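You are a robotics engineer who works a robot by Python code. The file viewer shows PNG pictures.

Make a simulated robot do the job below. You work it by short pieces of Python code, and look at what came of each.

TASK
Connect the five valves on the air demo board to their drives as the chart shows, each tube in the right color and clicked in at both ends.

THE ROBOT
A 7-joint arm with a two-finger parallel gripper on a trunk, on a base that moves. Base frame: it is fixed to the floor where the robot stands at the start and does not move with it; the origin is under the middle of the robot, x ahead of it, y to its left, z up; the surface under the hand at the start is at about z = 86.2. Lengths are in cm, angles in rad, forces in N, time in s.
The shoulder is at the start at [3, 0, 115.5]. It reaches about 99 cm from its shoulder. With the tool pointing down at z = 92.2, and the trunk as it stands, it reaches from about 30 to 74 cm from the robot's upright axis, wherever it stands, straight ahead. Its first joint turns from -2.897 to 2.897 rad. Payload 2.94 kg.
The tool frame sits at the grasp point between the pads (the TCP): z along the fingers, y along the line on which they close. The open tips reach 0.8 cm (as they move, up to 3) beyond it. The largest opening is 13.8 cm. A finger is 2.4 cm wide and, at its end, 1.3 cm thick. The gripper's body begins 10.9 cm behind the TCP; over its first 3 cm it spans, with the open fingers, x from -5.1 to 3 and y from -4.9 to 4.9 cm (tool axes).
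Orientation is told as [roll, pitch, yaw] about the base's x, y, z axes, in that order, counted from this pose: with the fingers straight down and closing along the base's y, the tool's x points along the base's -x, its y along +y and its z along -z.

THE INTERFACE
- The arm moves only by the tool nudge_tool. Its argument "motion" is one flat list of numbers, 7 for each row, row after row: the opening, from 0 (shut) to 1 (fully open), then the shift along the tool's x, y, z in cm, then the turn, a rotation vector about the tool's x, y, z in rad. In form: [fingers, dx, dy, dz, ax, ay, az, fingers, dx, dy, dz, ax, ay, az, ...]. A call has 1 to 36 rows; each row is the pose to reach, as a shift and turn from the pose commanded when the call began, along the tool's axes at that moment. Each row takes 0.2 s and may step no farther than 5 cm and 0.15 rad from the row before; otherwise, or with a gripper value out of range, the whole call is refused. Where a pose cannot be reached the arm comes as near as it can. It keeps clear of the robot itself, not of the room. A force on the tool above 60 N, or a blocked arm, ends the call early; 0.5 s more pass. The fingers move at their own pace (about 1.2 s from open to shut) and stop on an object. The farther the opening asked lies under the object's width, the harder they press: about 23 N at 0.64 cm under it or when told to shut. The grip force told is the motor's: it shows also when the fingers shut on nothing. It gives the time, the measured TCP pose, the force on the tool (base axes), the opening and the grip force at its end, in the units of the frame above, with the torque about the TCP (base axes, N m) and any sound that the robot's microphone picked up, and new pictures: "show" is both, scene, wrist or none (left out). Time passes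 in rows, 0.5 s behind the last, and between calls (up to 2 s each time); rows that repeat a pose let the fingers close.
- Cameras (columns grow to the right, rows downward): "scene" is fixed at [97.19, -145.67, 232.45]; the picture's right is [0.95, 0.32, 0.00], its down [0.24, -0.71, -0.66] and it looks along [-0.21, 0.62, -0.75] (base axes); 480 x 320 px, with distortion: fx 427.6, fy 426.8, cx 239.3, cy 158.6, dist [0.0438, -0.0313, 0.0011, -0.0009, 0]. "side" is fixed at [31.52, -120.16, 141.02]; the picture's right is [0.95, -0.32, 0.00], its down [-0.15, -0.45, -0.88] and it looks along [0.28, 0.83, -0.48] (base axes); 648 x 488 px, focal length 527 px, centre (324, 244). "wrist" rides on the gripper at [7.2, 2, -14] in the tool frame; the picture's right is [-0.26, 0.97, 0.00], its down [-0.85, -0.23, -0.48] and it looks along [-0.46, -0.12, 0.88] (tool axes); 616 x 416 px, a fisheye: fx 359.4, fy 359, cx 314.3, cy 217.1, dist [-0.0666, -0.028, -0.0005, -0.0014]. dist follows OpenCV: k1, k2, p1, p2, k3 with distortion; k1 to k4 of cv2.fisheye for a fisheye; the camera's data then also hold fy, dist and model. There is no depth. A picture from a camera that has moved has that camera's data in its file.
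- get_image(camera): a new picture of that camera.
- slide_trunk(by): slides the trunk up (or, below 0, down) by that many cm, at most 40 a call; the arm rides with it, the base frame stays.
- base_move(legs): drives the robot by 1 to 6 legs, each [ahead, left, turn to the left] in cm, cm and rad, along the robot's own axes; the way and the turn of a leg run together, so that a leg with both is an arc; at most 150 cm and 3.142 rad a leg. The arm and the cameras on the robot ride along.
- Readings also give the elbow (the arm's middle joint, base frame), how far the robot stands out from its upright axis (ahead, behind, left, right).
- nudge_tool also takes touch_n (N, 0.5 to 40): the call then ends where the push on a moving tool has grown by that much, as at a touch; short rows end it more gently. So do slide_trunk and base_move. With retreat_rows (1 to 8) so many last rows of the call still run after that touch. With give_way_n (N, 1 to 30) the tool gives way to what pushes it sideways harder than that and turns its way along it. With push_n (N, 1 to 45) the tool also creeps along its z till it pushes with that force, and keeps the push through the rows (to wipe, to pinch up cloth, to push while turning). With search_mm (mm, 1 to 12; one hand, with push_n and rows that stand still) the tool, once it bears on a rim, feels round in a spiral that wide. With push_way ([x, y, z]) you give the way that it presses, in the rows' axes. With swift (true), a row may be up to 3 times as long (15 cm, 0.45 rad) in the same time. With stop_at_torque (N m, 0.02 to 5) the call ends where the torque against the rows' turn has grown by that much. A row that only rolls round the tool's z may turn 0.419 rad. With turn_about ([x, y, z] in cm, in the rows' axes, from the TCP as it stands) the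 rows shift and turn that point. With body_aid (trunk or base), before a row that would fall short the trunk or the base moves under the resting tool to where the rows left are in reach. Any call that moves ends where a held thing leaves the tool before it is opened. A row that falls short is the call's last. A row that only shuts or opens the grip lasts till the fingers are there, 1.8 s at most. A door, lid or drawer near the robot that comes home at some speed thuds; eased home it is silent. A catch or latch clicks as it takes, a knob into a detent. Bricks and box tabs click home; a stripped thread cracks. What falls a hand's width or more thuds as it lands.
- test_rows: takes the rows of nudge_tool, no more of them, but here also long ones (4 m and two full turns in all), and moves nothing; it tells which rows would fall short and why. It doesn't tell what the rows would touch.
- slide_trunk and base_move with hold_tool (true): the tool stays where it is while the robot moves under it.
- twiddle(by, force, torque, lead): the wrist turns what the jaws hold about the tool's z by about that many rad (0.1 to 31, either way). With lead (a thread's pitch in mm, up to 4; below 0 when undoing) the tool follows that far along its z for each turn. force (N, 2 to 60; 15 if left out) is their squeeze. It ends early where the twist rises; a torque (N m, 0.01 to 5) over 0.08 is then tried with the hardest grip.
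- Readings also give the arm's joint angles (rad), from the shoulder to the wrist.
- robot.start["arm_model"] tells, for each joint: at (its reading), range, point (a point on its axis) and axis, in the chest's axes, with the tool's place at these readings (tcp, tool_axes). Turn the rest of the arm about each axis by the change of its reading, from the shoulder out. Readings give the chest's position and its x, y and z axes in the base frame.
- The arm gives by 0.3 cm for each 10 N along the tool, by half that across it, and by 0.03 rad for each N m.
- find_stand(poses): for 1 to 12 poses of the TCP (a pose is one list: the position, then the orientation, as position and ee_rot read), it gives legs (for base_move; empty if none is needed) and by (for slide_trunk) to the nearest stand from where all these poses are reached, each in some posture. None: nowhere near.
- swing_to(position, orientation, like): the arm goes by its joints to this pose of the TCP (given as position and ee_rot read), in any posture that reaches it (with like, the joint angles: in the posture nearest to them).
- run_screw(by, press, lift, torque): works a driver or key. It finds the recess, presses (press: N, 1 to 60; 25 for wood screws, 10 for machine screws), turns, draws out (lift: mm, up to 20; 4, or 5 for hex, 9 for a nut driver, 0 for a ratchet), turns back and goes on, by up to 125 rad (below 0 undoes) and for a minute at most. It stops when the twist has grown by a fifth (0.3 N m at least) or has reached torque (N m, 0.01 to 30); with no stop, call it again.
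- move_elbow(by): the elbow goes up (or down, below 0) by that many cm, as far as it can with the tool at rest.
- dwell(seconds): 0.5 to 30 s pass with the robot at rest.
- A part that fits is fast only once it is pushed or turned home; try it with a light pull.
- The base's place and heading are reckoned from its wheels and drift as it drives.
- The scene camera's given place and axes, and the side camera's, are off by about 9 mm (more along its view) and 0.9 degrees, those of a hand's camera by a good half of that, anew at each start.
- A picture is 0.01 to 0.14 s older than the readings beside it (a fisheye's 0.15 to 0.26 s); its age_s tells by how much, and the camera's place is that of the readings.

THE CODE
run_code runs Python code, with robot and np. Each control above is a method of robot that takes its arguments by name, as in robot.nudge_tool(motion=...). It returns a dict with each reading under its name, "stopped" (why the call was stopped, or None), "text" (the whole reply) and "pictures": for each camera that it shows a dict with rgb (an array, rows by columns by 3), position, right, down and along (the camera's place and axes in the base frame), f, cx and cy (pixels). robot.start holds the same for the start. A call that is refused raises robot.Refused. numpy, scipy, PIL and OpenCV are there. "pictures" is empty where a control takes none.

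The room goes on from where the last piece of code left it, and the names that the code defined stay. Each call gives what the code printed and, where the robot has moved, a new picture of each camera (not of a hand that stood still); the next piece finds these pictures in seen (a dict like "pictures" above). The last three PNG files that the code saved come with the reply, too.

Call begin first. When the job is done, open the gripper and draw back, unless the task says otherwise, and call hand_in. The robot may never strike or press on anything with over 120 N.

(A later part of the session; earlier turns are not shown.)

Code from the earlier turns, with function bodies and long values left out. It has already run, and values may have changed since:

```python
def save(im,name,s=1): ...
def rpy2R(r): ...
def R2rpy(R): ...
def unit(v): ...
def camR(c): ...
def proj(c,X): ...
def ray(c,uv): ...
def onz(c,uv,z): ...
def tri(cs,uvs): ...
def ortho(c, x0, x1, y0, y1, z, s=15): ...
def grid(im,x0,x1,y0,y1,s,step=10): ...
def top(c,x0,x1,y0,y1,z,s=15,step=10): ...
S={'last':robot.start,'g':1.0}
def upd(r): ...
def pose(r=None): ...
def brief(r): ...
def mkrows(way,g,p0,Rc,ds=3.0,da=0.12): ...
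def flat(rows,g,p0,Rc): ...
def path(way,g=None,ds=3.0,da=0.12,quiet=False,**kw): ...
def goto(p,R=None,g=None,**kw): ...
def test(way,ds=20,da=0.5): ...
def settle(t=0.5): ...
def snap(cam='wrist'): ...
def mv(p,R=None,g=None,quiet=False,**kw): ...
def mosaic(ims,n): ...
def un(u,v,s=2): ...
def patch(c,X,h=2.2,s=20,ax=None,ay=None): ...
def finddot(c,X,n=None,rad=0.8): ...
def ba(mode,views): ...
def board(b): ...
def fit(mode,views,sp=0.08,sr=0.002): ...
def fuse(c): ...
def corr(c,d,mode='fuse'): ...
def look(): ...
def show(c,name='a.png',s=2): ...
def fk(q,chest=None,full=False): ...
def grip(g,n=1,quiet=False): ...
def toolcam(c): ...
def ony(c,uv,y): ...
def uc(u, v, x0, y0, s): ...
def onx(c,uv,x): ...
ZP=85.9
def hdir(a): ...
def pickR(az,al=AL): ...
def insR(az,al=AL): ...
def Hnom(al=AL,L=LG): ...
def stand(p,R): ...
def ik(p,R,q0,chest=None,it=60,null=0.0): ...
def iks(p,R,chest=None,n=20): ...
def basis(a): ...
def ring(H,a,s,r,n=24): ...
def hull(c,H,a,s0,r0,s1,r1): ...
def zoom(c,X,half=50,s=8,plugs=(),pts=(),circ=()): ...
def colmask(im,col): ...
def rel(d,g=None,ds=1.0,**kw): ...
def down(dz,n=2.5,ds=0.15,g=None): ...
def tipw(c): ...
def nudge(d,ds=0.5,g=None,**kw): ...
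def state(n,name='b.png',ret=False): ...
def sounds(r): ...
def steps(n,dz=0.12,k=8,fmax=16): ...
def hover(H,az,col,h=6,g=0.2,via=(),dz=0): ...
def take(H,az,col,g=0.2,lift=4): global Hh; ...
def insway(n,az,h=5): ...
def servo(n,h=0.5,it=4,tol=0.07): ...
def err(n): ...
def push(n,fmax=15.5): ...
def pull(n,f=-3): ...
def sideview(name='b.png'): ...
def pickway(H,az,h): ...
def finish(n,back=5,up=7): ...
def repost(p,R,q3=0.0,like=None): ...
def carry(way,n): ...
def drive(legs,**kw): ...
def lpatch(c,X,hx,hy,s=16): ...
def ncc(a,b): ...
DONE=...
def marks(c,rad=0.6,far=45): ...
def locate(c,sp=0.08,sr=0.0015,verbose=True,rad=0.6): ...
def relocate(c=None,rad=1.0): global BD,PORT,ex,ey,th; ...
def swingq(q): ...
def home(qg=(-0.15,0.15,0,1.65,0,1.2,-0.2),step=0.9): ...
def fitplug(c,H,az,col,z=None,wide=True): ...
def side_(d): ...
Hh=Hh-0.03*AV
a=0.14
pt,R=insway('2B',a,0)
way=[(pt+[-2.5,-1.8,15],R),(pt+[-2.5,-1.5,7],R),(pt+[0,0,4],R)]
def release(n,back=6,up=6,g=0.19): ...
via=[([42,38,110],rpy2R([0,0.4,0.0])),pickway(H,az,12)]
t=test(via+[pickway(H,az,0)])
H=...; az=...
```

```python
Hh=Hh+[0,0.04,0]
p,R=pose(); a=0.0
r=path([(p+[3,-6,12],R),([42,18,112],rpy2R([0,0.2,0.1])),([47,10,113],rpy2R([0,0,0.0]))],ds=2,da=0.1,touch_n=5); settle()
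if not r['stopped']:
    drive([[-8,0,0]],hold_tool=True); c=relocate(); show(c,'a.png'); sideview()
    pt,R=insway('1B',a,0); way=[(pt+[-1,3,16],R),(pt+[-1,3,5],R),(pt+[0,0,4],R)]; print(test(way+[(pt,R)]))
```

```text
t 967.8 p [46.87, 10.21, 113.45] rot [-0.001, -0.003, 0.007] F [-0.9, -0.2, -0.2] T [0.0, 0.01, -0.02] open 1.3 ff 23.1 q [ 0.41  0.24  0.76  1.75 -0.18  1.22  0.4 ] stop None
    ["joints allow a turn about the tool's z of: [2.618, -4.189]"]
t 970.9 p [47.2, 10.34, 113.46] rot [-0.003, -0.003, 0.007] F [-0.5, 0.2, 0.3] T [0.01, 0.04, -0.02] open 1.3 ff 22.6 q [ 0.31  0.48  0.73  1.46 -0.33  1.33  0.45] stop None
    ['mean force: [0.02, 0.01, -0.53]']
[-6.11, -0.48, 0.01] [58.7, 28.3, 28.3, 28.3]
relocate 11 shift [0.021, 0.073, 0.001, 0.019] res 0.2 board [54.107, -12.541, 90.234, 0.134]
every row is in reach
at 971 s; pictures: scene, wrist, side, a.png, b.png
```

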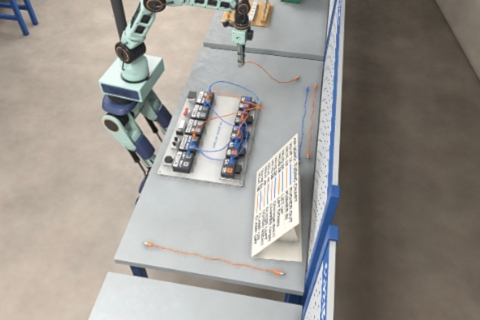

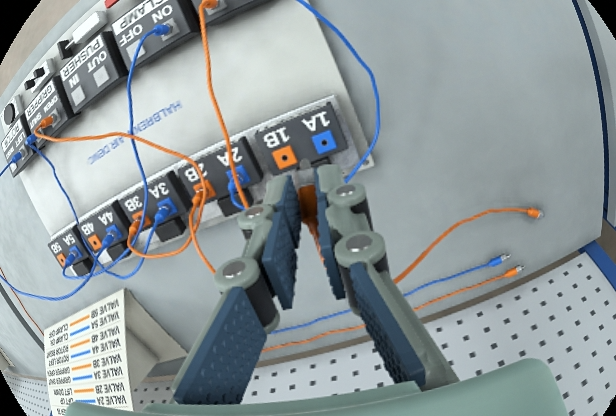

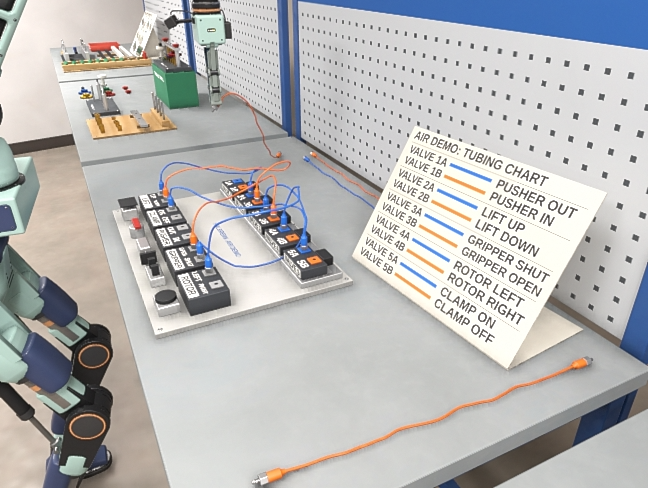

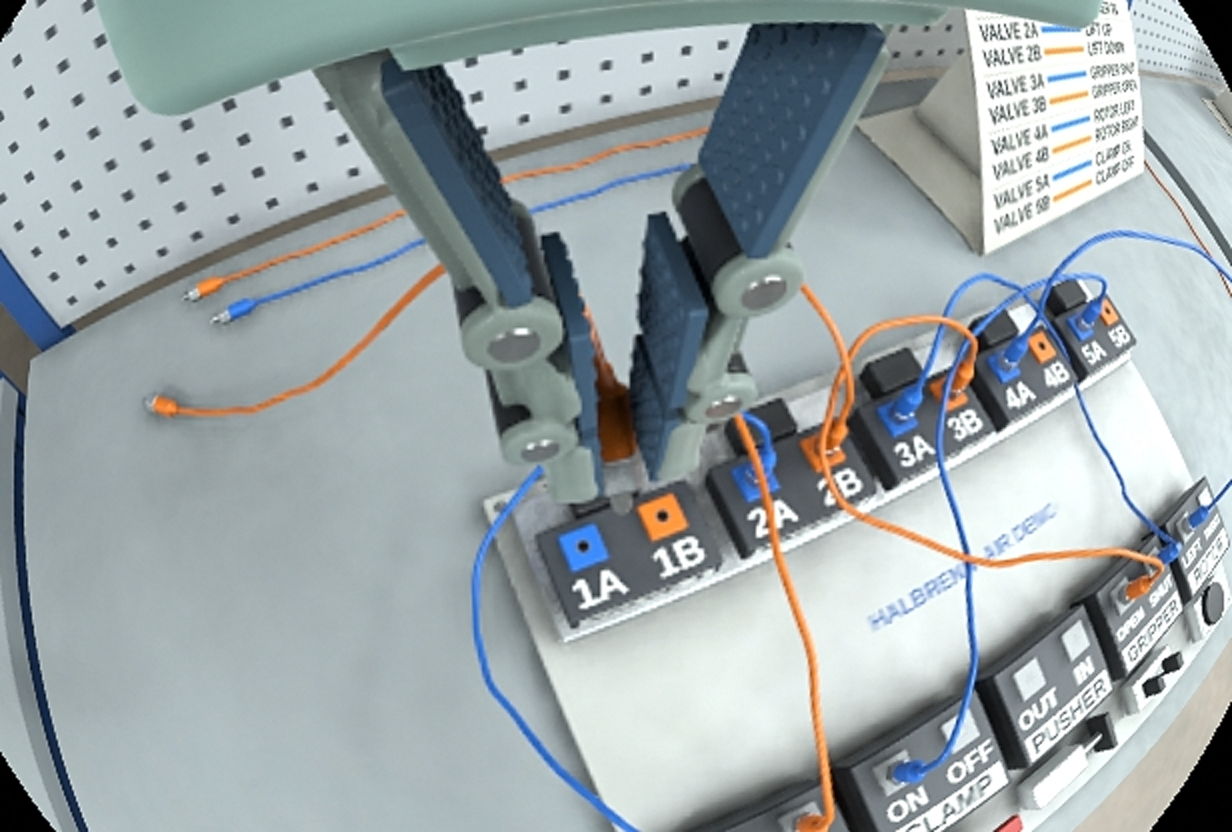

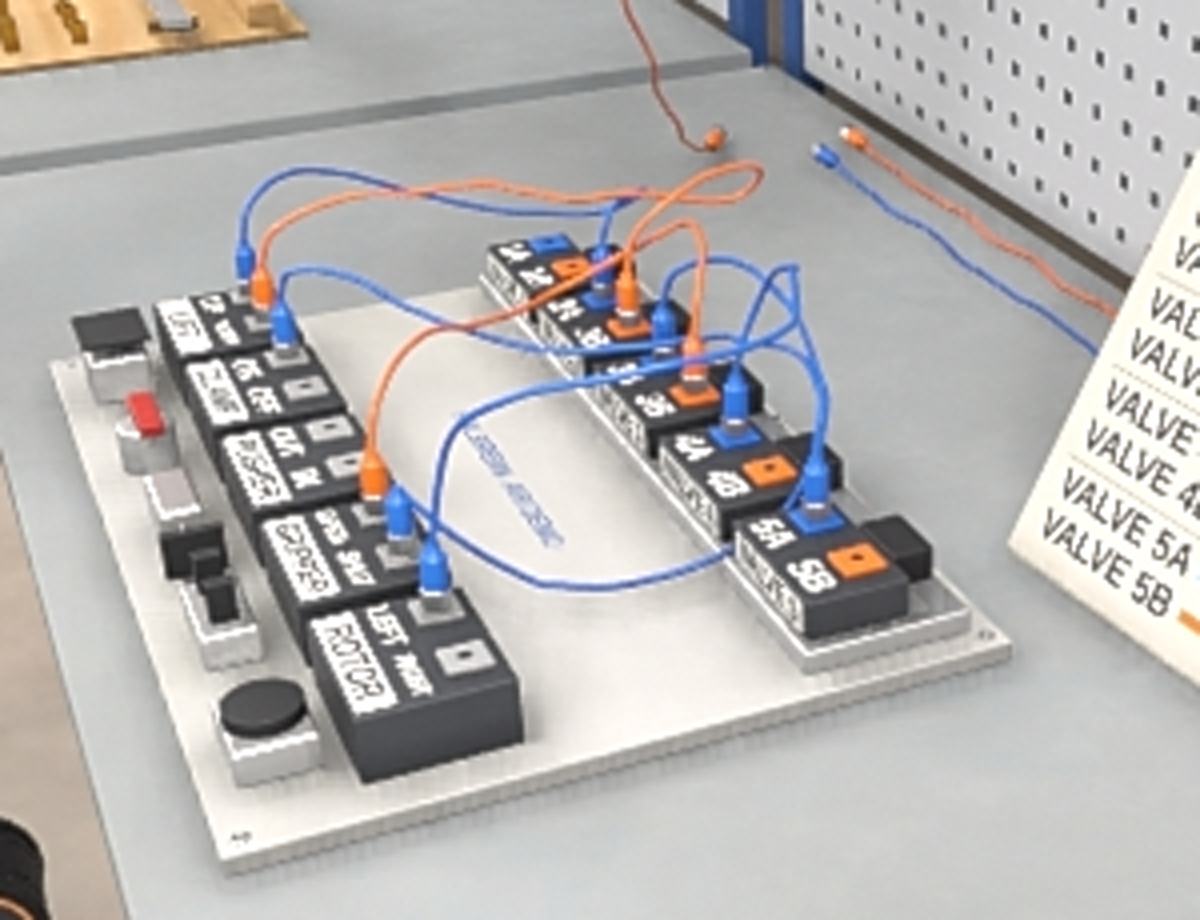

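```python
print(pose())
a=0.0; pt,R=insway('1B',a,0); way=[(pt+[-1,3,16],R),(pt+[-1,3,5],R),(pt+[0,0,4],R)]
carry(way,'1B')
```

```text
(array([ 47.2 ,  10.34, 113.46]), array([[-1.  , -0.01,  0.  ],
       [-0.01,  1.  , -0.  ],
       [-0.  , -0.  , -1.  ]]))
t 978.7 p [49.68, 6.04, 97.37] rot [0.004, -0.697, 0.0] F [-0.2, -0.1, 0.0] T [0.02, -0.03, 0.02] open 1.3 ff 22.8 q [ 0.24  0.41  0.46  2.27 -2.24  0.33  2.3 ] stop None
    ["joints allow a turn about the tool's z of: [1.92, -5.934]"]
locate ['1A', 't1A', '1B', 't1B', 't2A', 't3A', 't3B', 't4A', '4B', 't4B'] res [0.1 0.  0.1 0.  0.1 0.  0.2 0.1 0.  0. ] shift [ 0.02 -0.03  0.01]
err [-0.15  0.04 -2.53]
err [ 0.11 -0.1  -0.07]
err [ 0.07 -0.    0.04]
tilt [-0.  0. -1.]
tip-port (ahead,left,up) [-0.07  0.01  0.46]
at 982 s; pictures: scene, wrist, side, a.png, b.png
```

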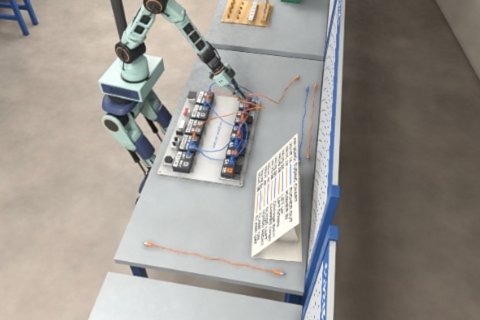

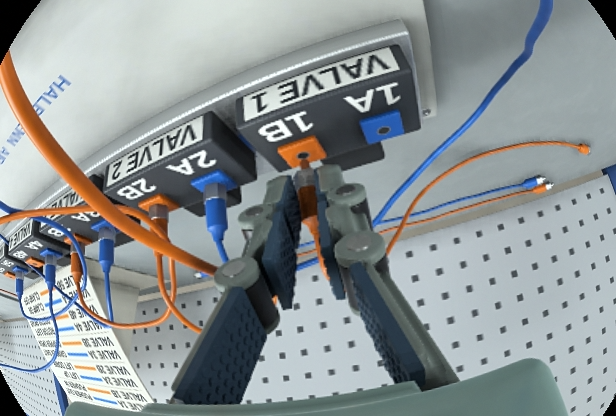

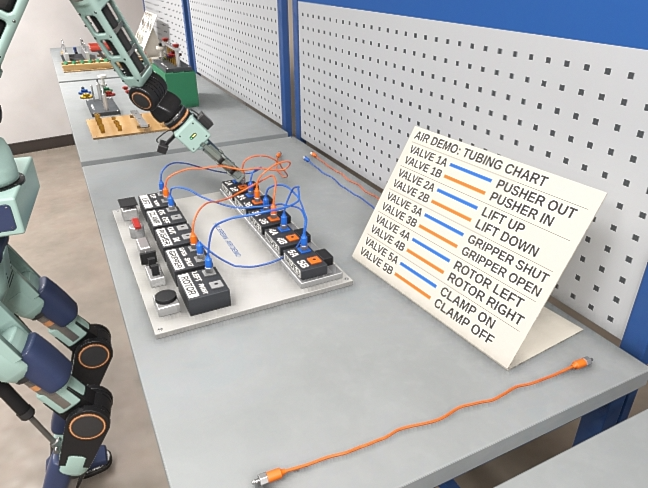

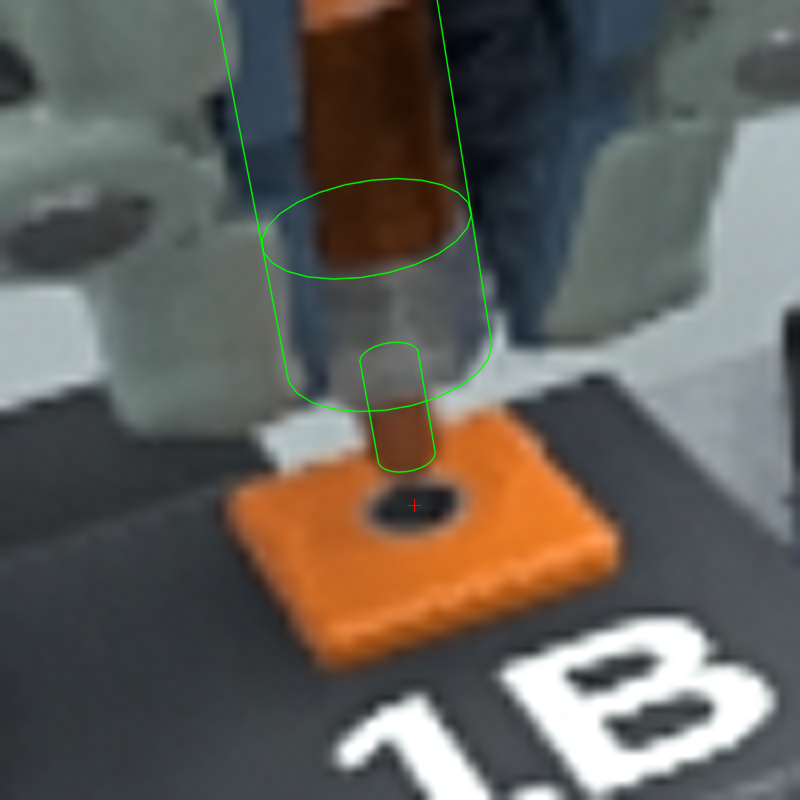

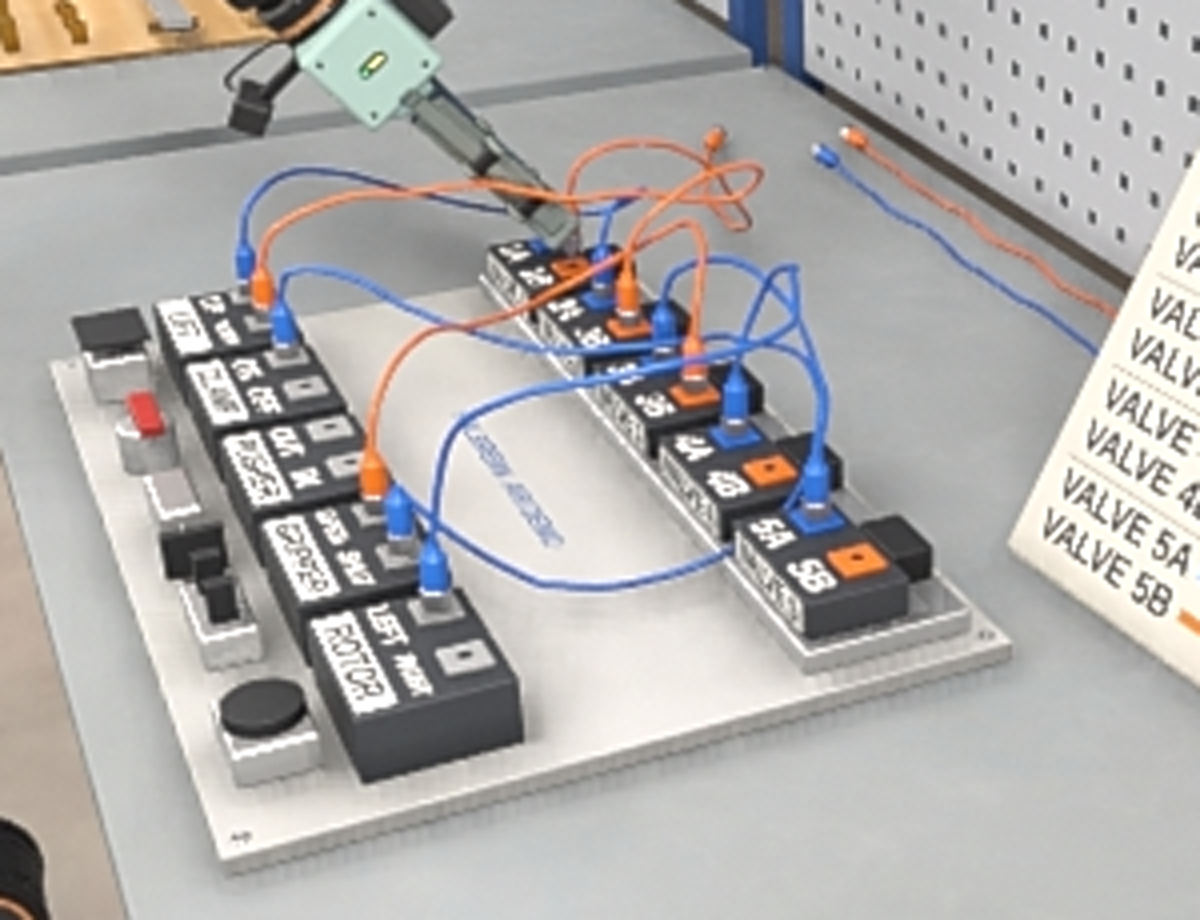

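```python
import inspect
finish('1B',back=8,up=12)
```

```text
touch [-0.02 -0.01 -0.13] [0.83, 0.23, 0.17] []
[-0.01 -0.01 -0.13] F [-0.51  0.92  2.12] 1.3 []
[-0.01 -0.01 -0.13] F [-0.44  1.17  4.8 ] 1.3 []
[-0.01 -0.01 -0.23] F [-0.95  1.86  7.  ] 1.3 []
[-0.01 -0.01 -0.27] F [-0.93  0.94  7.7 ] 1.3 []
[ 0.03 -0.02 -0.34] F [-0.87  1.32  9.45] 1.3 []
[ 0.05 -0.01 -0.4 ] F [-0.71 -0.01 10.97] 1.3 []
[ 0.06 -0.01 -0.42] F [-0.98  0.21 11.86] 1.3 []
[ 0.06 -0.   -0.78] F [-0.84  0.31  9.13] 1.3 ['heard: snap']
[ 0.05 -0.   -0.78] F [-0.11  1.18 11.64] 1.3 []
tip-port (ahead,left,up) [ 0.05 -0.01 -0.78]
pull 3 [ 0.   -0.   -0.78] F [-0.26  2.39 -5.18] 1.3 []
t 1007.7 p [44.18, 6.07, 111.62] rot [-0.006, -0.7, 0.006] F [-0.2, 0.2, 0.7] T [0.01, 0.01, -0.01] open 2.7 ff 0.0 q [-0.22 -0.07 -0.02  2.3  -0.56  0.26  0.71] stop None
    ["joints allow a turn about the tool's z of: [0.524, -3.84]"]
1B DONE
at 1008 s; pictures: scene, wrist, side, a.png
```

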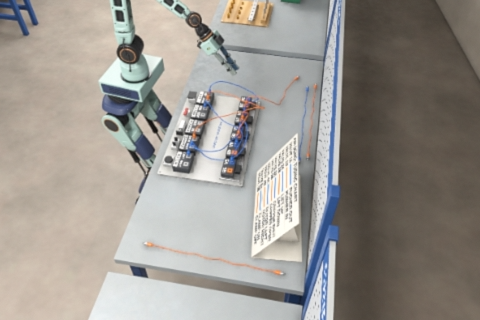

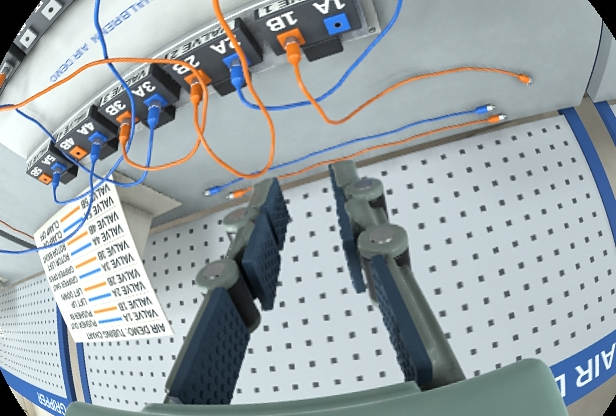

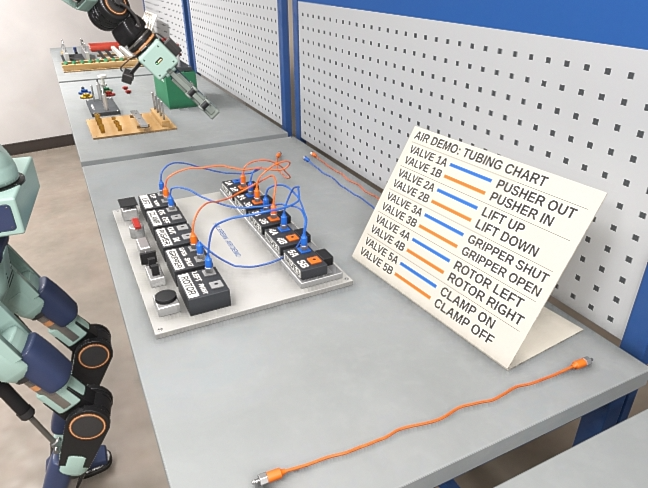

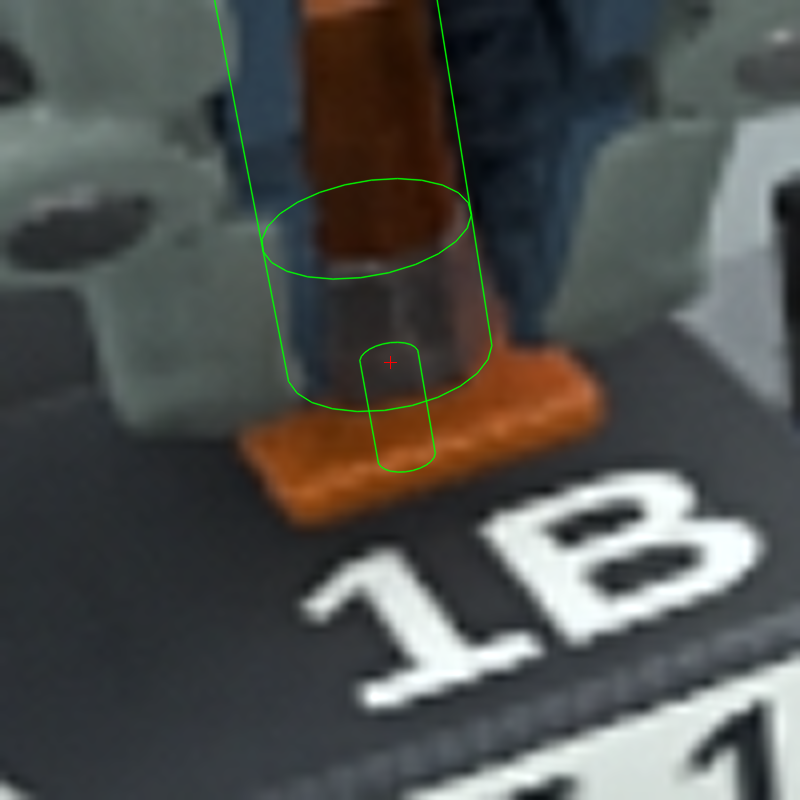

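```python
c=look()
save(top(c,45,95,10,60,ZP,15,5),'a.png')
print(S['last']['robot x, y, heading'],S['last']['stands out'])
R=rpy2R([0,0,0.3])
way=[(np.array([48,12,116.]),rpy2R([0,-0.3,0])),(np.array([58,30,110.]),R)]
print(test(way))
path(way,g=0.2); settle(); c=look()
save(top(c,45,95,10,60,ZP,15,5),'b.png')
```

```text
[-6.12, -0.48, 0.01] [53.5, 28.3, 28.3, 28.3]
would fall short: row 3 (row 3: the arm is stretched; short by 0.6 cm and 0.017 rad; the last pose is in reach with the trunk moved by 5.0 cm; with body_aid the robot looks for a place from which the rows are in reach)
t 1010.7 p [57.78, 29.41, 110.45] rot [0.006, -0.008, 0.285] F [-0.5, 0.4, 0.5] T [0.01, -0.02, -0.01] open 2.72 ff 0.0 q [-0.44  1.18  0.    0.13  0.    1.81  0.17] stop None
    ['out of reach, approached as far as the arm can: row 12 (row 12: the arm is stretched; short by 0.7 cm and 0.017 rad)', "joints allow a turn about the tool's z of: [2.793, -3.142]"]
at 1011 s; pictures: scene, wrist, side, a.png, b.png
```

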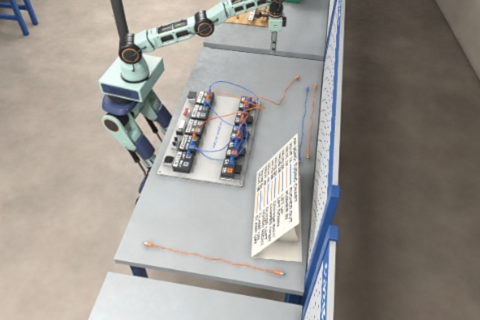

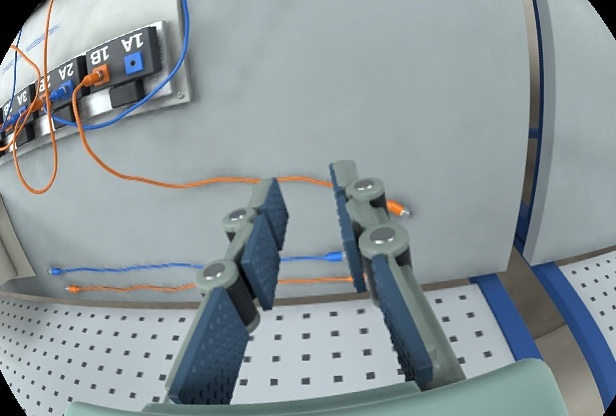

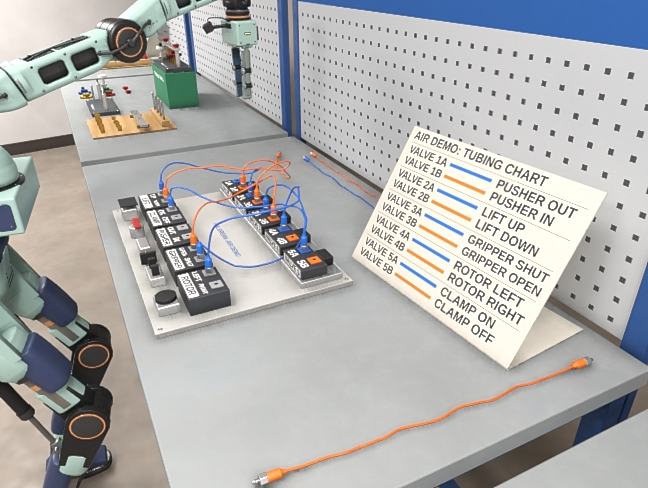

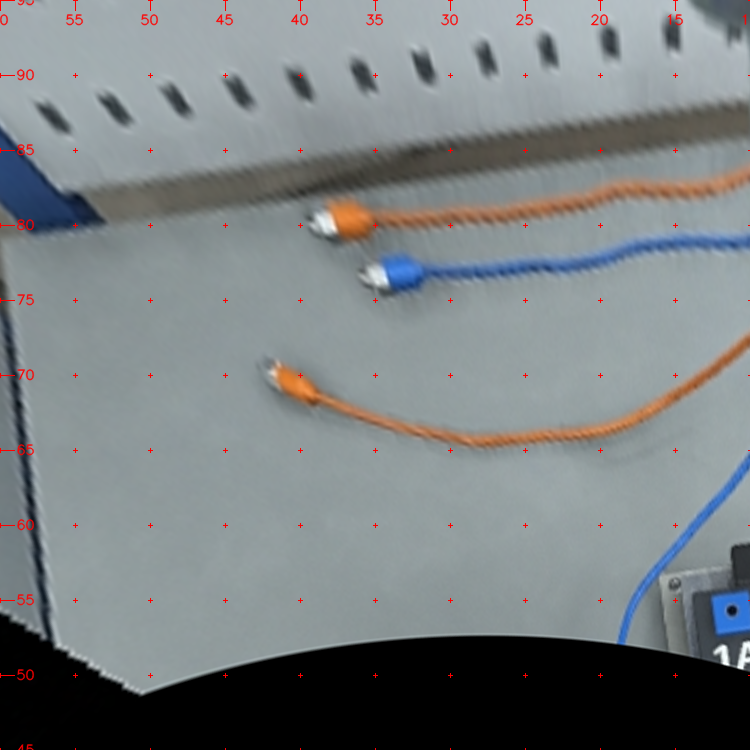

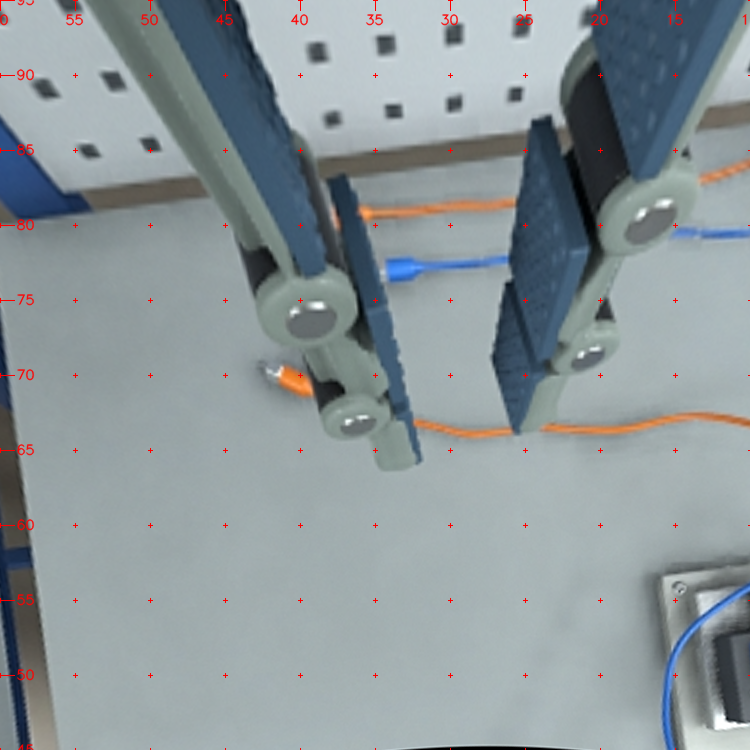

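```python
H=np.array([70.2,41.7,ZP]); az=0.97
via=[(np.array([54,28,110.]),rpy2R([0,0,-0.6])),(np.array([55,30,106.]),rpy2R([0,0,-1.4])),(np.array([57,31,103.]),rpy2R([0,0,-2.15]))]
print(test(via+[pickway(H,az,6),pickway(H,az,0)]))
print(pickway(H,az,0))
```

```text
every row is in reach
(array([68.45, 39.15, 87.78]), array([[ 0.36,  0.82,  0.43],
       [ 0.53, -0.57,  0.63],
       [ 0.77,  0.  , -0.64]]))
at 1011 s; pictures: scene, wrist, side
```

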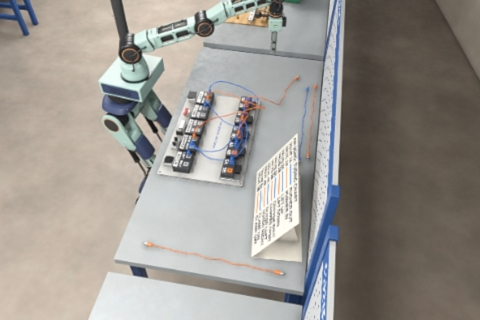

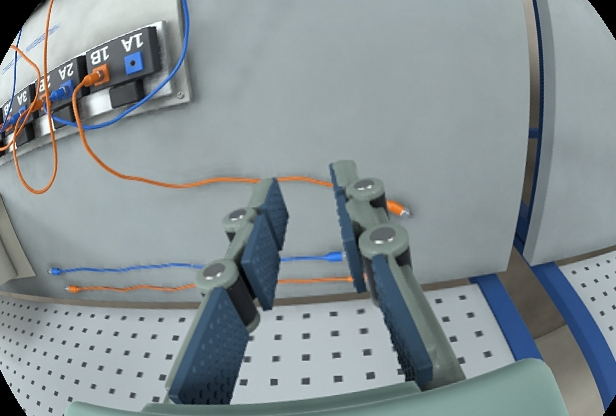

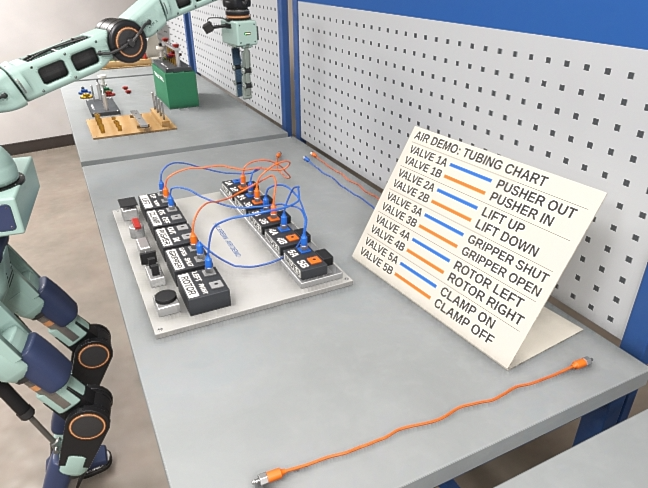

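```python
H,az,im=hover(H,az,'o',via=via); save(im,'a.png'); brief(S['last'])
```

```text
hover fit [70.38 41.85 85.9 ] 1.104 604
t 1018.2 p [68.46, 38.95, 93.78] rot [0.003, 0.875, -2.166] F [-0.3, -0.4, 1.2] T [0.01, -0.02, 0.0] open 2.72 ff 0.2 q [-0.2   1.11  0.28  1.1   0.86  0.38  1.69] stop None
    ['mean force: [-0.07, 0.01, 0.07]']
at 1018 s; pictures: scene, wrist, side, a.png
```

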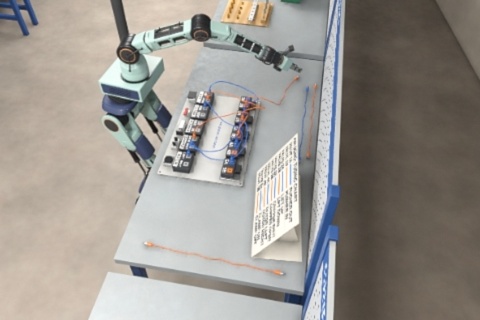

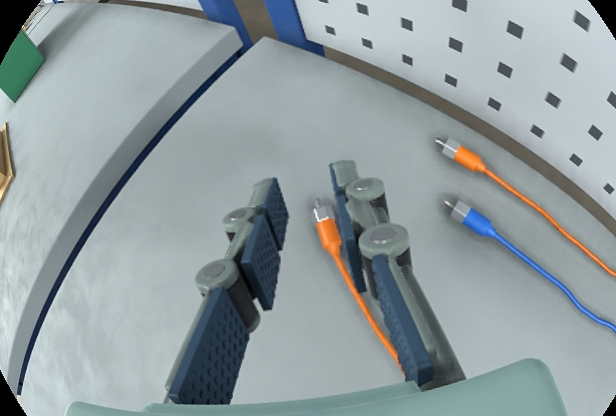

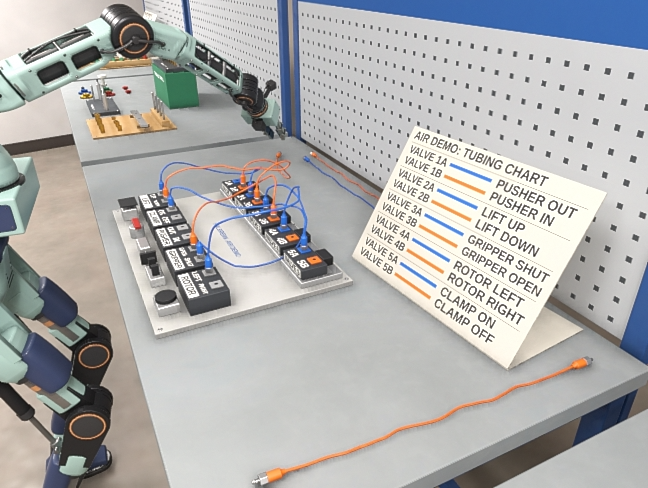

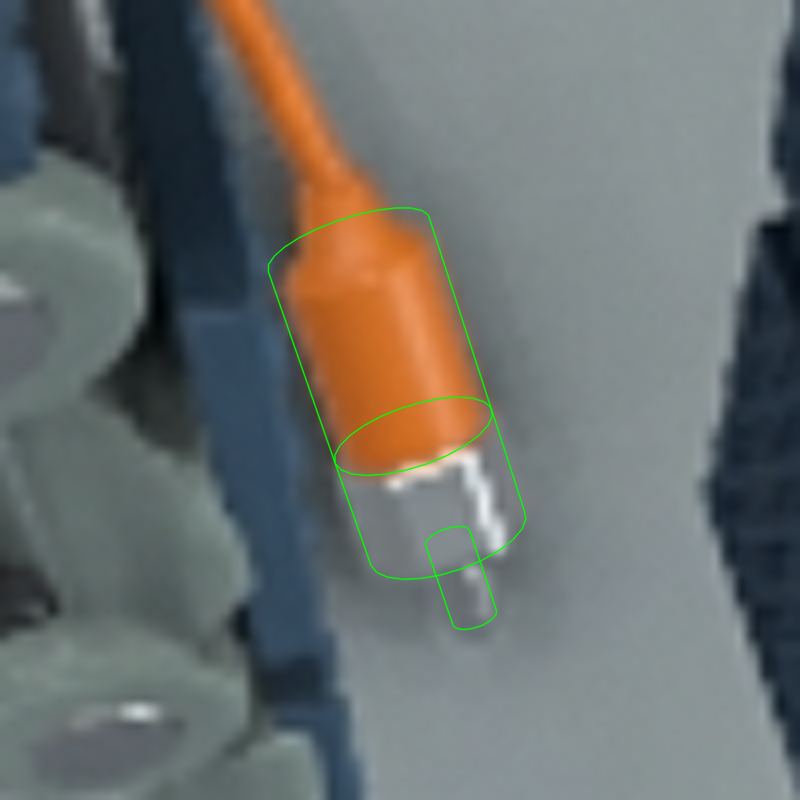

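```python
c=look()
for nm,HH,col in [('B4L',[76.7,35.3,ZP],'b'),('O2L',[80.3,38.7,ZP],'o')]:
    try: print(nm,fitplug(c,np.array(HH),1.7,col))
    except Exception as e: print(nm,e)
c=take(H,az,'o')
```

```text
B4L (array([76.84, 35.12, 85.9 ]), np.float64(1.6767174152509257), np.float64(446.27670981055667))
O2L (array([80.32, 38.58, 85.9 ]), np.float64(1.6953338208616717), np.float64(460.58938677166316))
near fit [70.43 41.84 85.9 ] 1.107 829
down: z-nom 0.09 touch Ht [ 0.47 -0.    3.61] along err -0.03 daz -0.02 935
opening 1.27 23.3
at 1027 s; pictures: scene, wrist, side, a.png
```

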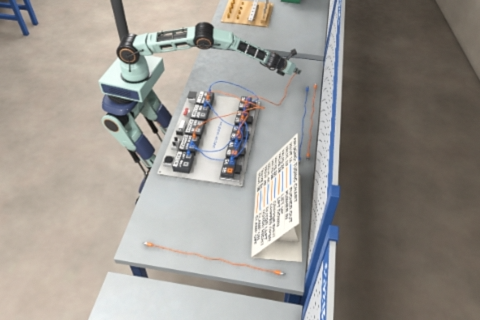

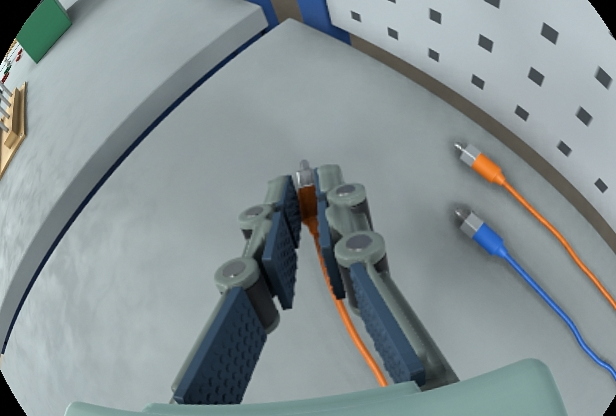

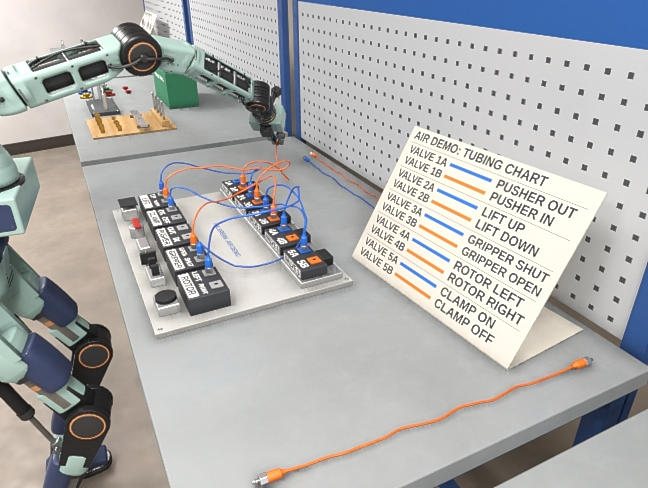

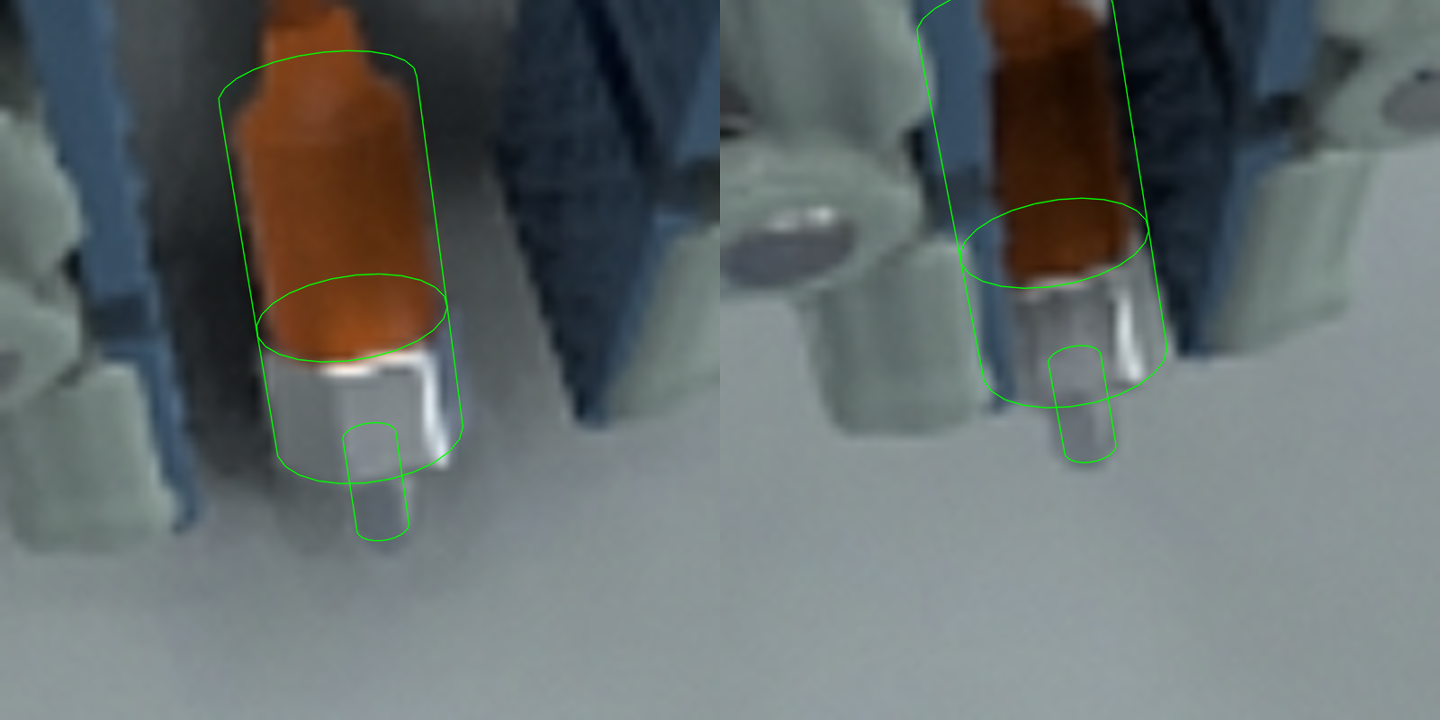

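```python
way=[(np.array([62,34,100.]),pickR(1.1,0.5)),(np.array([54,26,108.]),rpy2R([0,0,-1.9])),(np.array([51,20,113.]),rpy2R([0,0,-1.0])),(np.array([48,8,118.]),rpy2R([0,0,0]))]
print(test(way))
r=path(way,ds=2,da=0.1,touch_n=5); settle(); c=relocate()
for a in [0.14,0.4,0.6,-0.2]:
    pt,R=insway('IN',a,0); w=[(np.array([42,-8,118.]),rpy2R([0,-0.4,a])),(pt+[0,0,16],R),(pt+[0,0,5],R),(pt+[0,0,-1],R)]
    print(a,test(w))
sideview()
```

```text
every row is in reach
t 1046.3 p [48.02, 7.93, 117.98] rot [0.0, -0.006, 0.001] F [-0.6, 0.0, -0.7] T [0.02, 0.02, 0.01] open 1.27 ff 23.1 q [-0.15  0.39  0.    1.33 -0.    1.42  0.16] stop None
    ["joints allow a turn about the tool's z of: [2.967, -3.316]"]
relocate 7 shift [-0.004, 0.037, -0.001, -0.04] res 0.1 board [54.103, -12.504, 90.234, 0.133]
0.14 every row is in reach
0.4 every row is in reach
0.6 every row is in reach
-0.2 would fall short: row 3, 4 (row 3: joint 4 at its end (1 is at the shoulder); short by 8.7 cm and 0.0 rad; the last pose is in reach with the trunk moved by -15.0 cm; with body_aid the robot looks for a place from which the rows are in reach)
at 1047 s; pictures: scene, wrist, side, b.png
```

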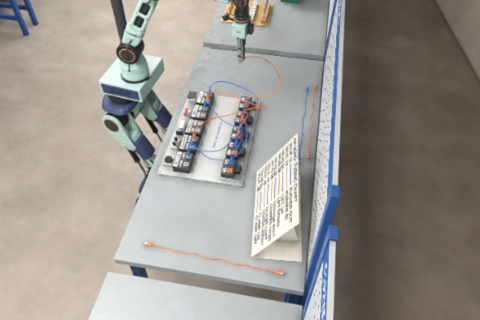

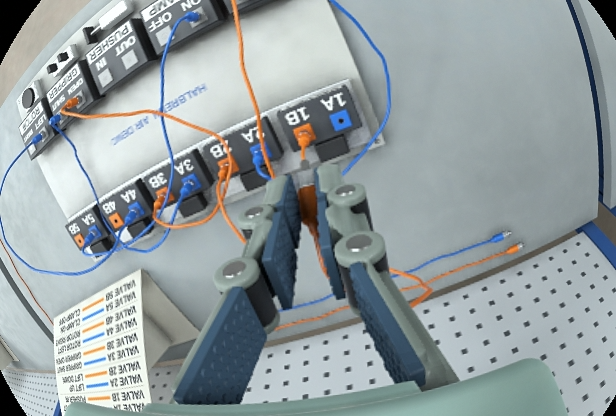

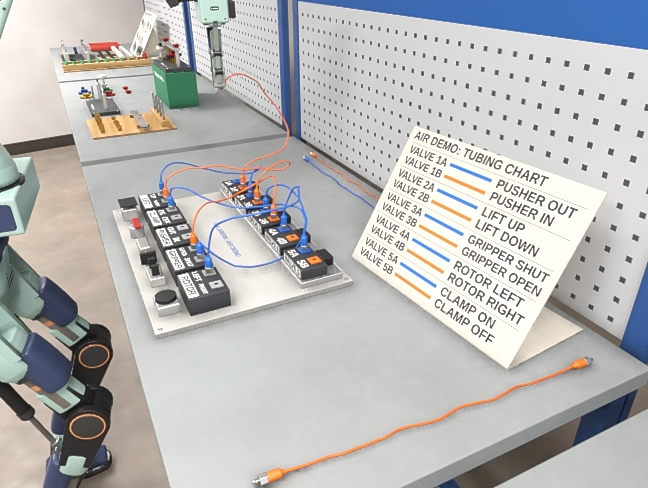

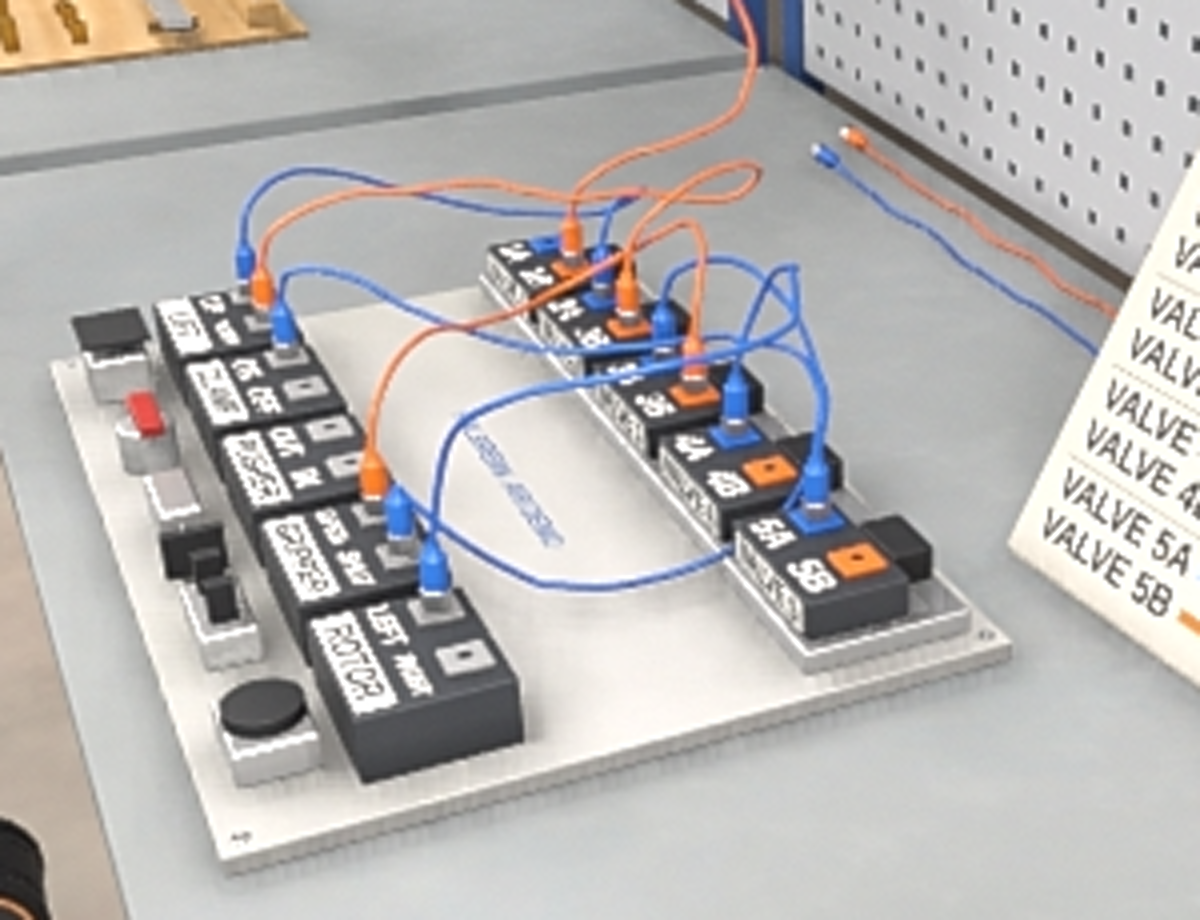

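```python
a=0.14
path([(np.array([42,-8,117.]),rpy2R([0,-0.4,a]))],ds=2,da=0.1,touch_n=5); settle()
drive([[-10,0,0]],hold_tool=True); c=relocate()
pt,R=insway('IN',a,0); way=[(pt+[0,0,16],R),(pt+[0,0,4],R)]
print(test(way+[(pt+[0,0,-1],R)]))
carry(way,'IN')
```

```text
t 1054.1 p [42.07, -8.22, 117.11] rot [-0.006, -0.394, 0.137] F [0.0, -0.2, -0.6] T [0.01, 0.04, -0.02] open 1.27 ff 22.9 q [ 0.11 -0.03 -0.15  1.96  0.18  0.86 -0.48] stop None
    ["joints allow a turn about the tool's z of: [3.491, -2.443]"]
t 1057.9 p [41.66, -8.17, 117.01] rot [-0.003, -0.402, 0.144] F [0.3, -0.2, -0.7] T [-0.01, 0.05, 0.01] open 1.27 ff 23.0 q [ 0.1   0.23 -0.13  1.65  0.21  0.9  -0.46] stop None
    ['mean force: [0.03, 0.16, -0.12]']
[-16.89, -0.5, 0.007] [60.7, 28.3, 28.3, 28.3]
relocate 12 shift [-0.076, -0.125, 0.0, 0.045] res 0.2 board [54.027, -12.629, 90.234, 0.134]
every row is in reach
t 1069.2 p [32.79, -17.98, 97.39] rot [0.002, -0.692, 0.143] F [0.0, 0.1, -0.2] T [-0.04, 0.04, 0.0] open 1.27 ff 22.7 q [ 0.54  0.36 -0.08  2.29  1.69  0.47 -2.3 ] stop None
    ["joints allow a turn about the tool's z of: [6.283, -0.698]"]
locate ['t3A', 't5A', 'tDOWN', 'tON', 'OFF', 'tOFF', 'OUT', 'tOUT', 'IN', 'tIN', 'tOPEN', 'tSHUT', 'tLEFT', 'RIGHT', 'tRIGHT'] res [0.2 0.1 0.1 0.1 0.  0.1 0.1 0.1 0.1 0.  0.1 0.  0.  0.1 0.1] shift [ 0.07 -0.11 -0.07]
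err [ 0.06  0.2  -2.53]
err [-0.02 -0.02 -0.05]
tilt [-0.01  0.   -1.  ]
tip-port (ahead,left,up) [0.03 0.01 0.55]
at 1072 s; pictures: scene, wrist, side, a.png, b.png
```

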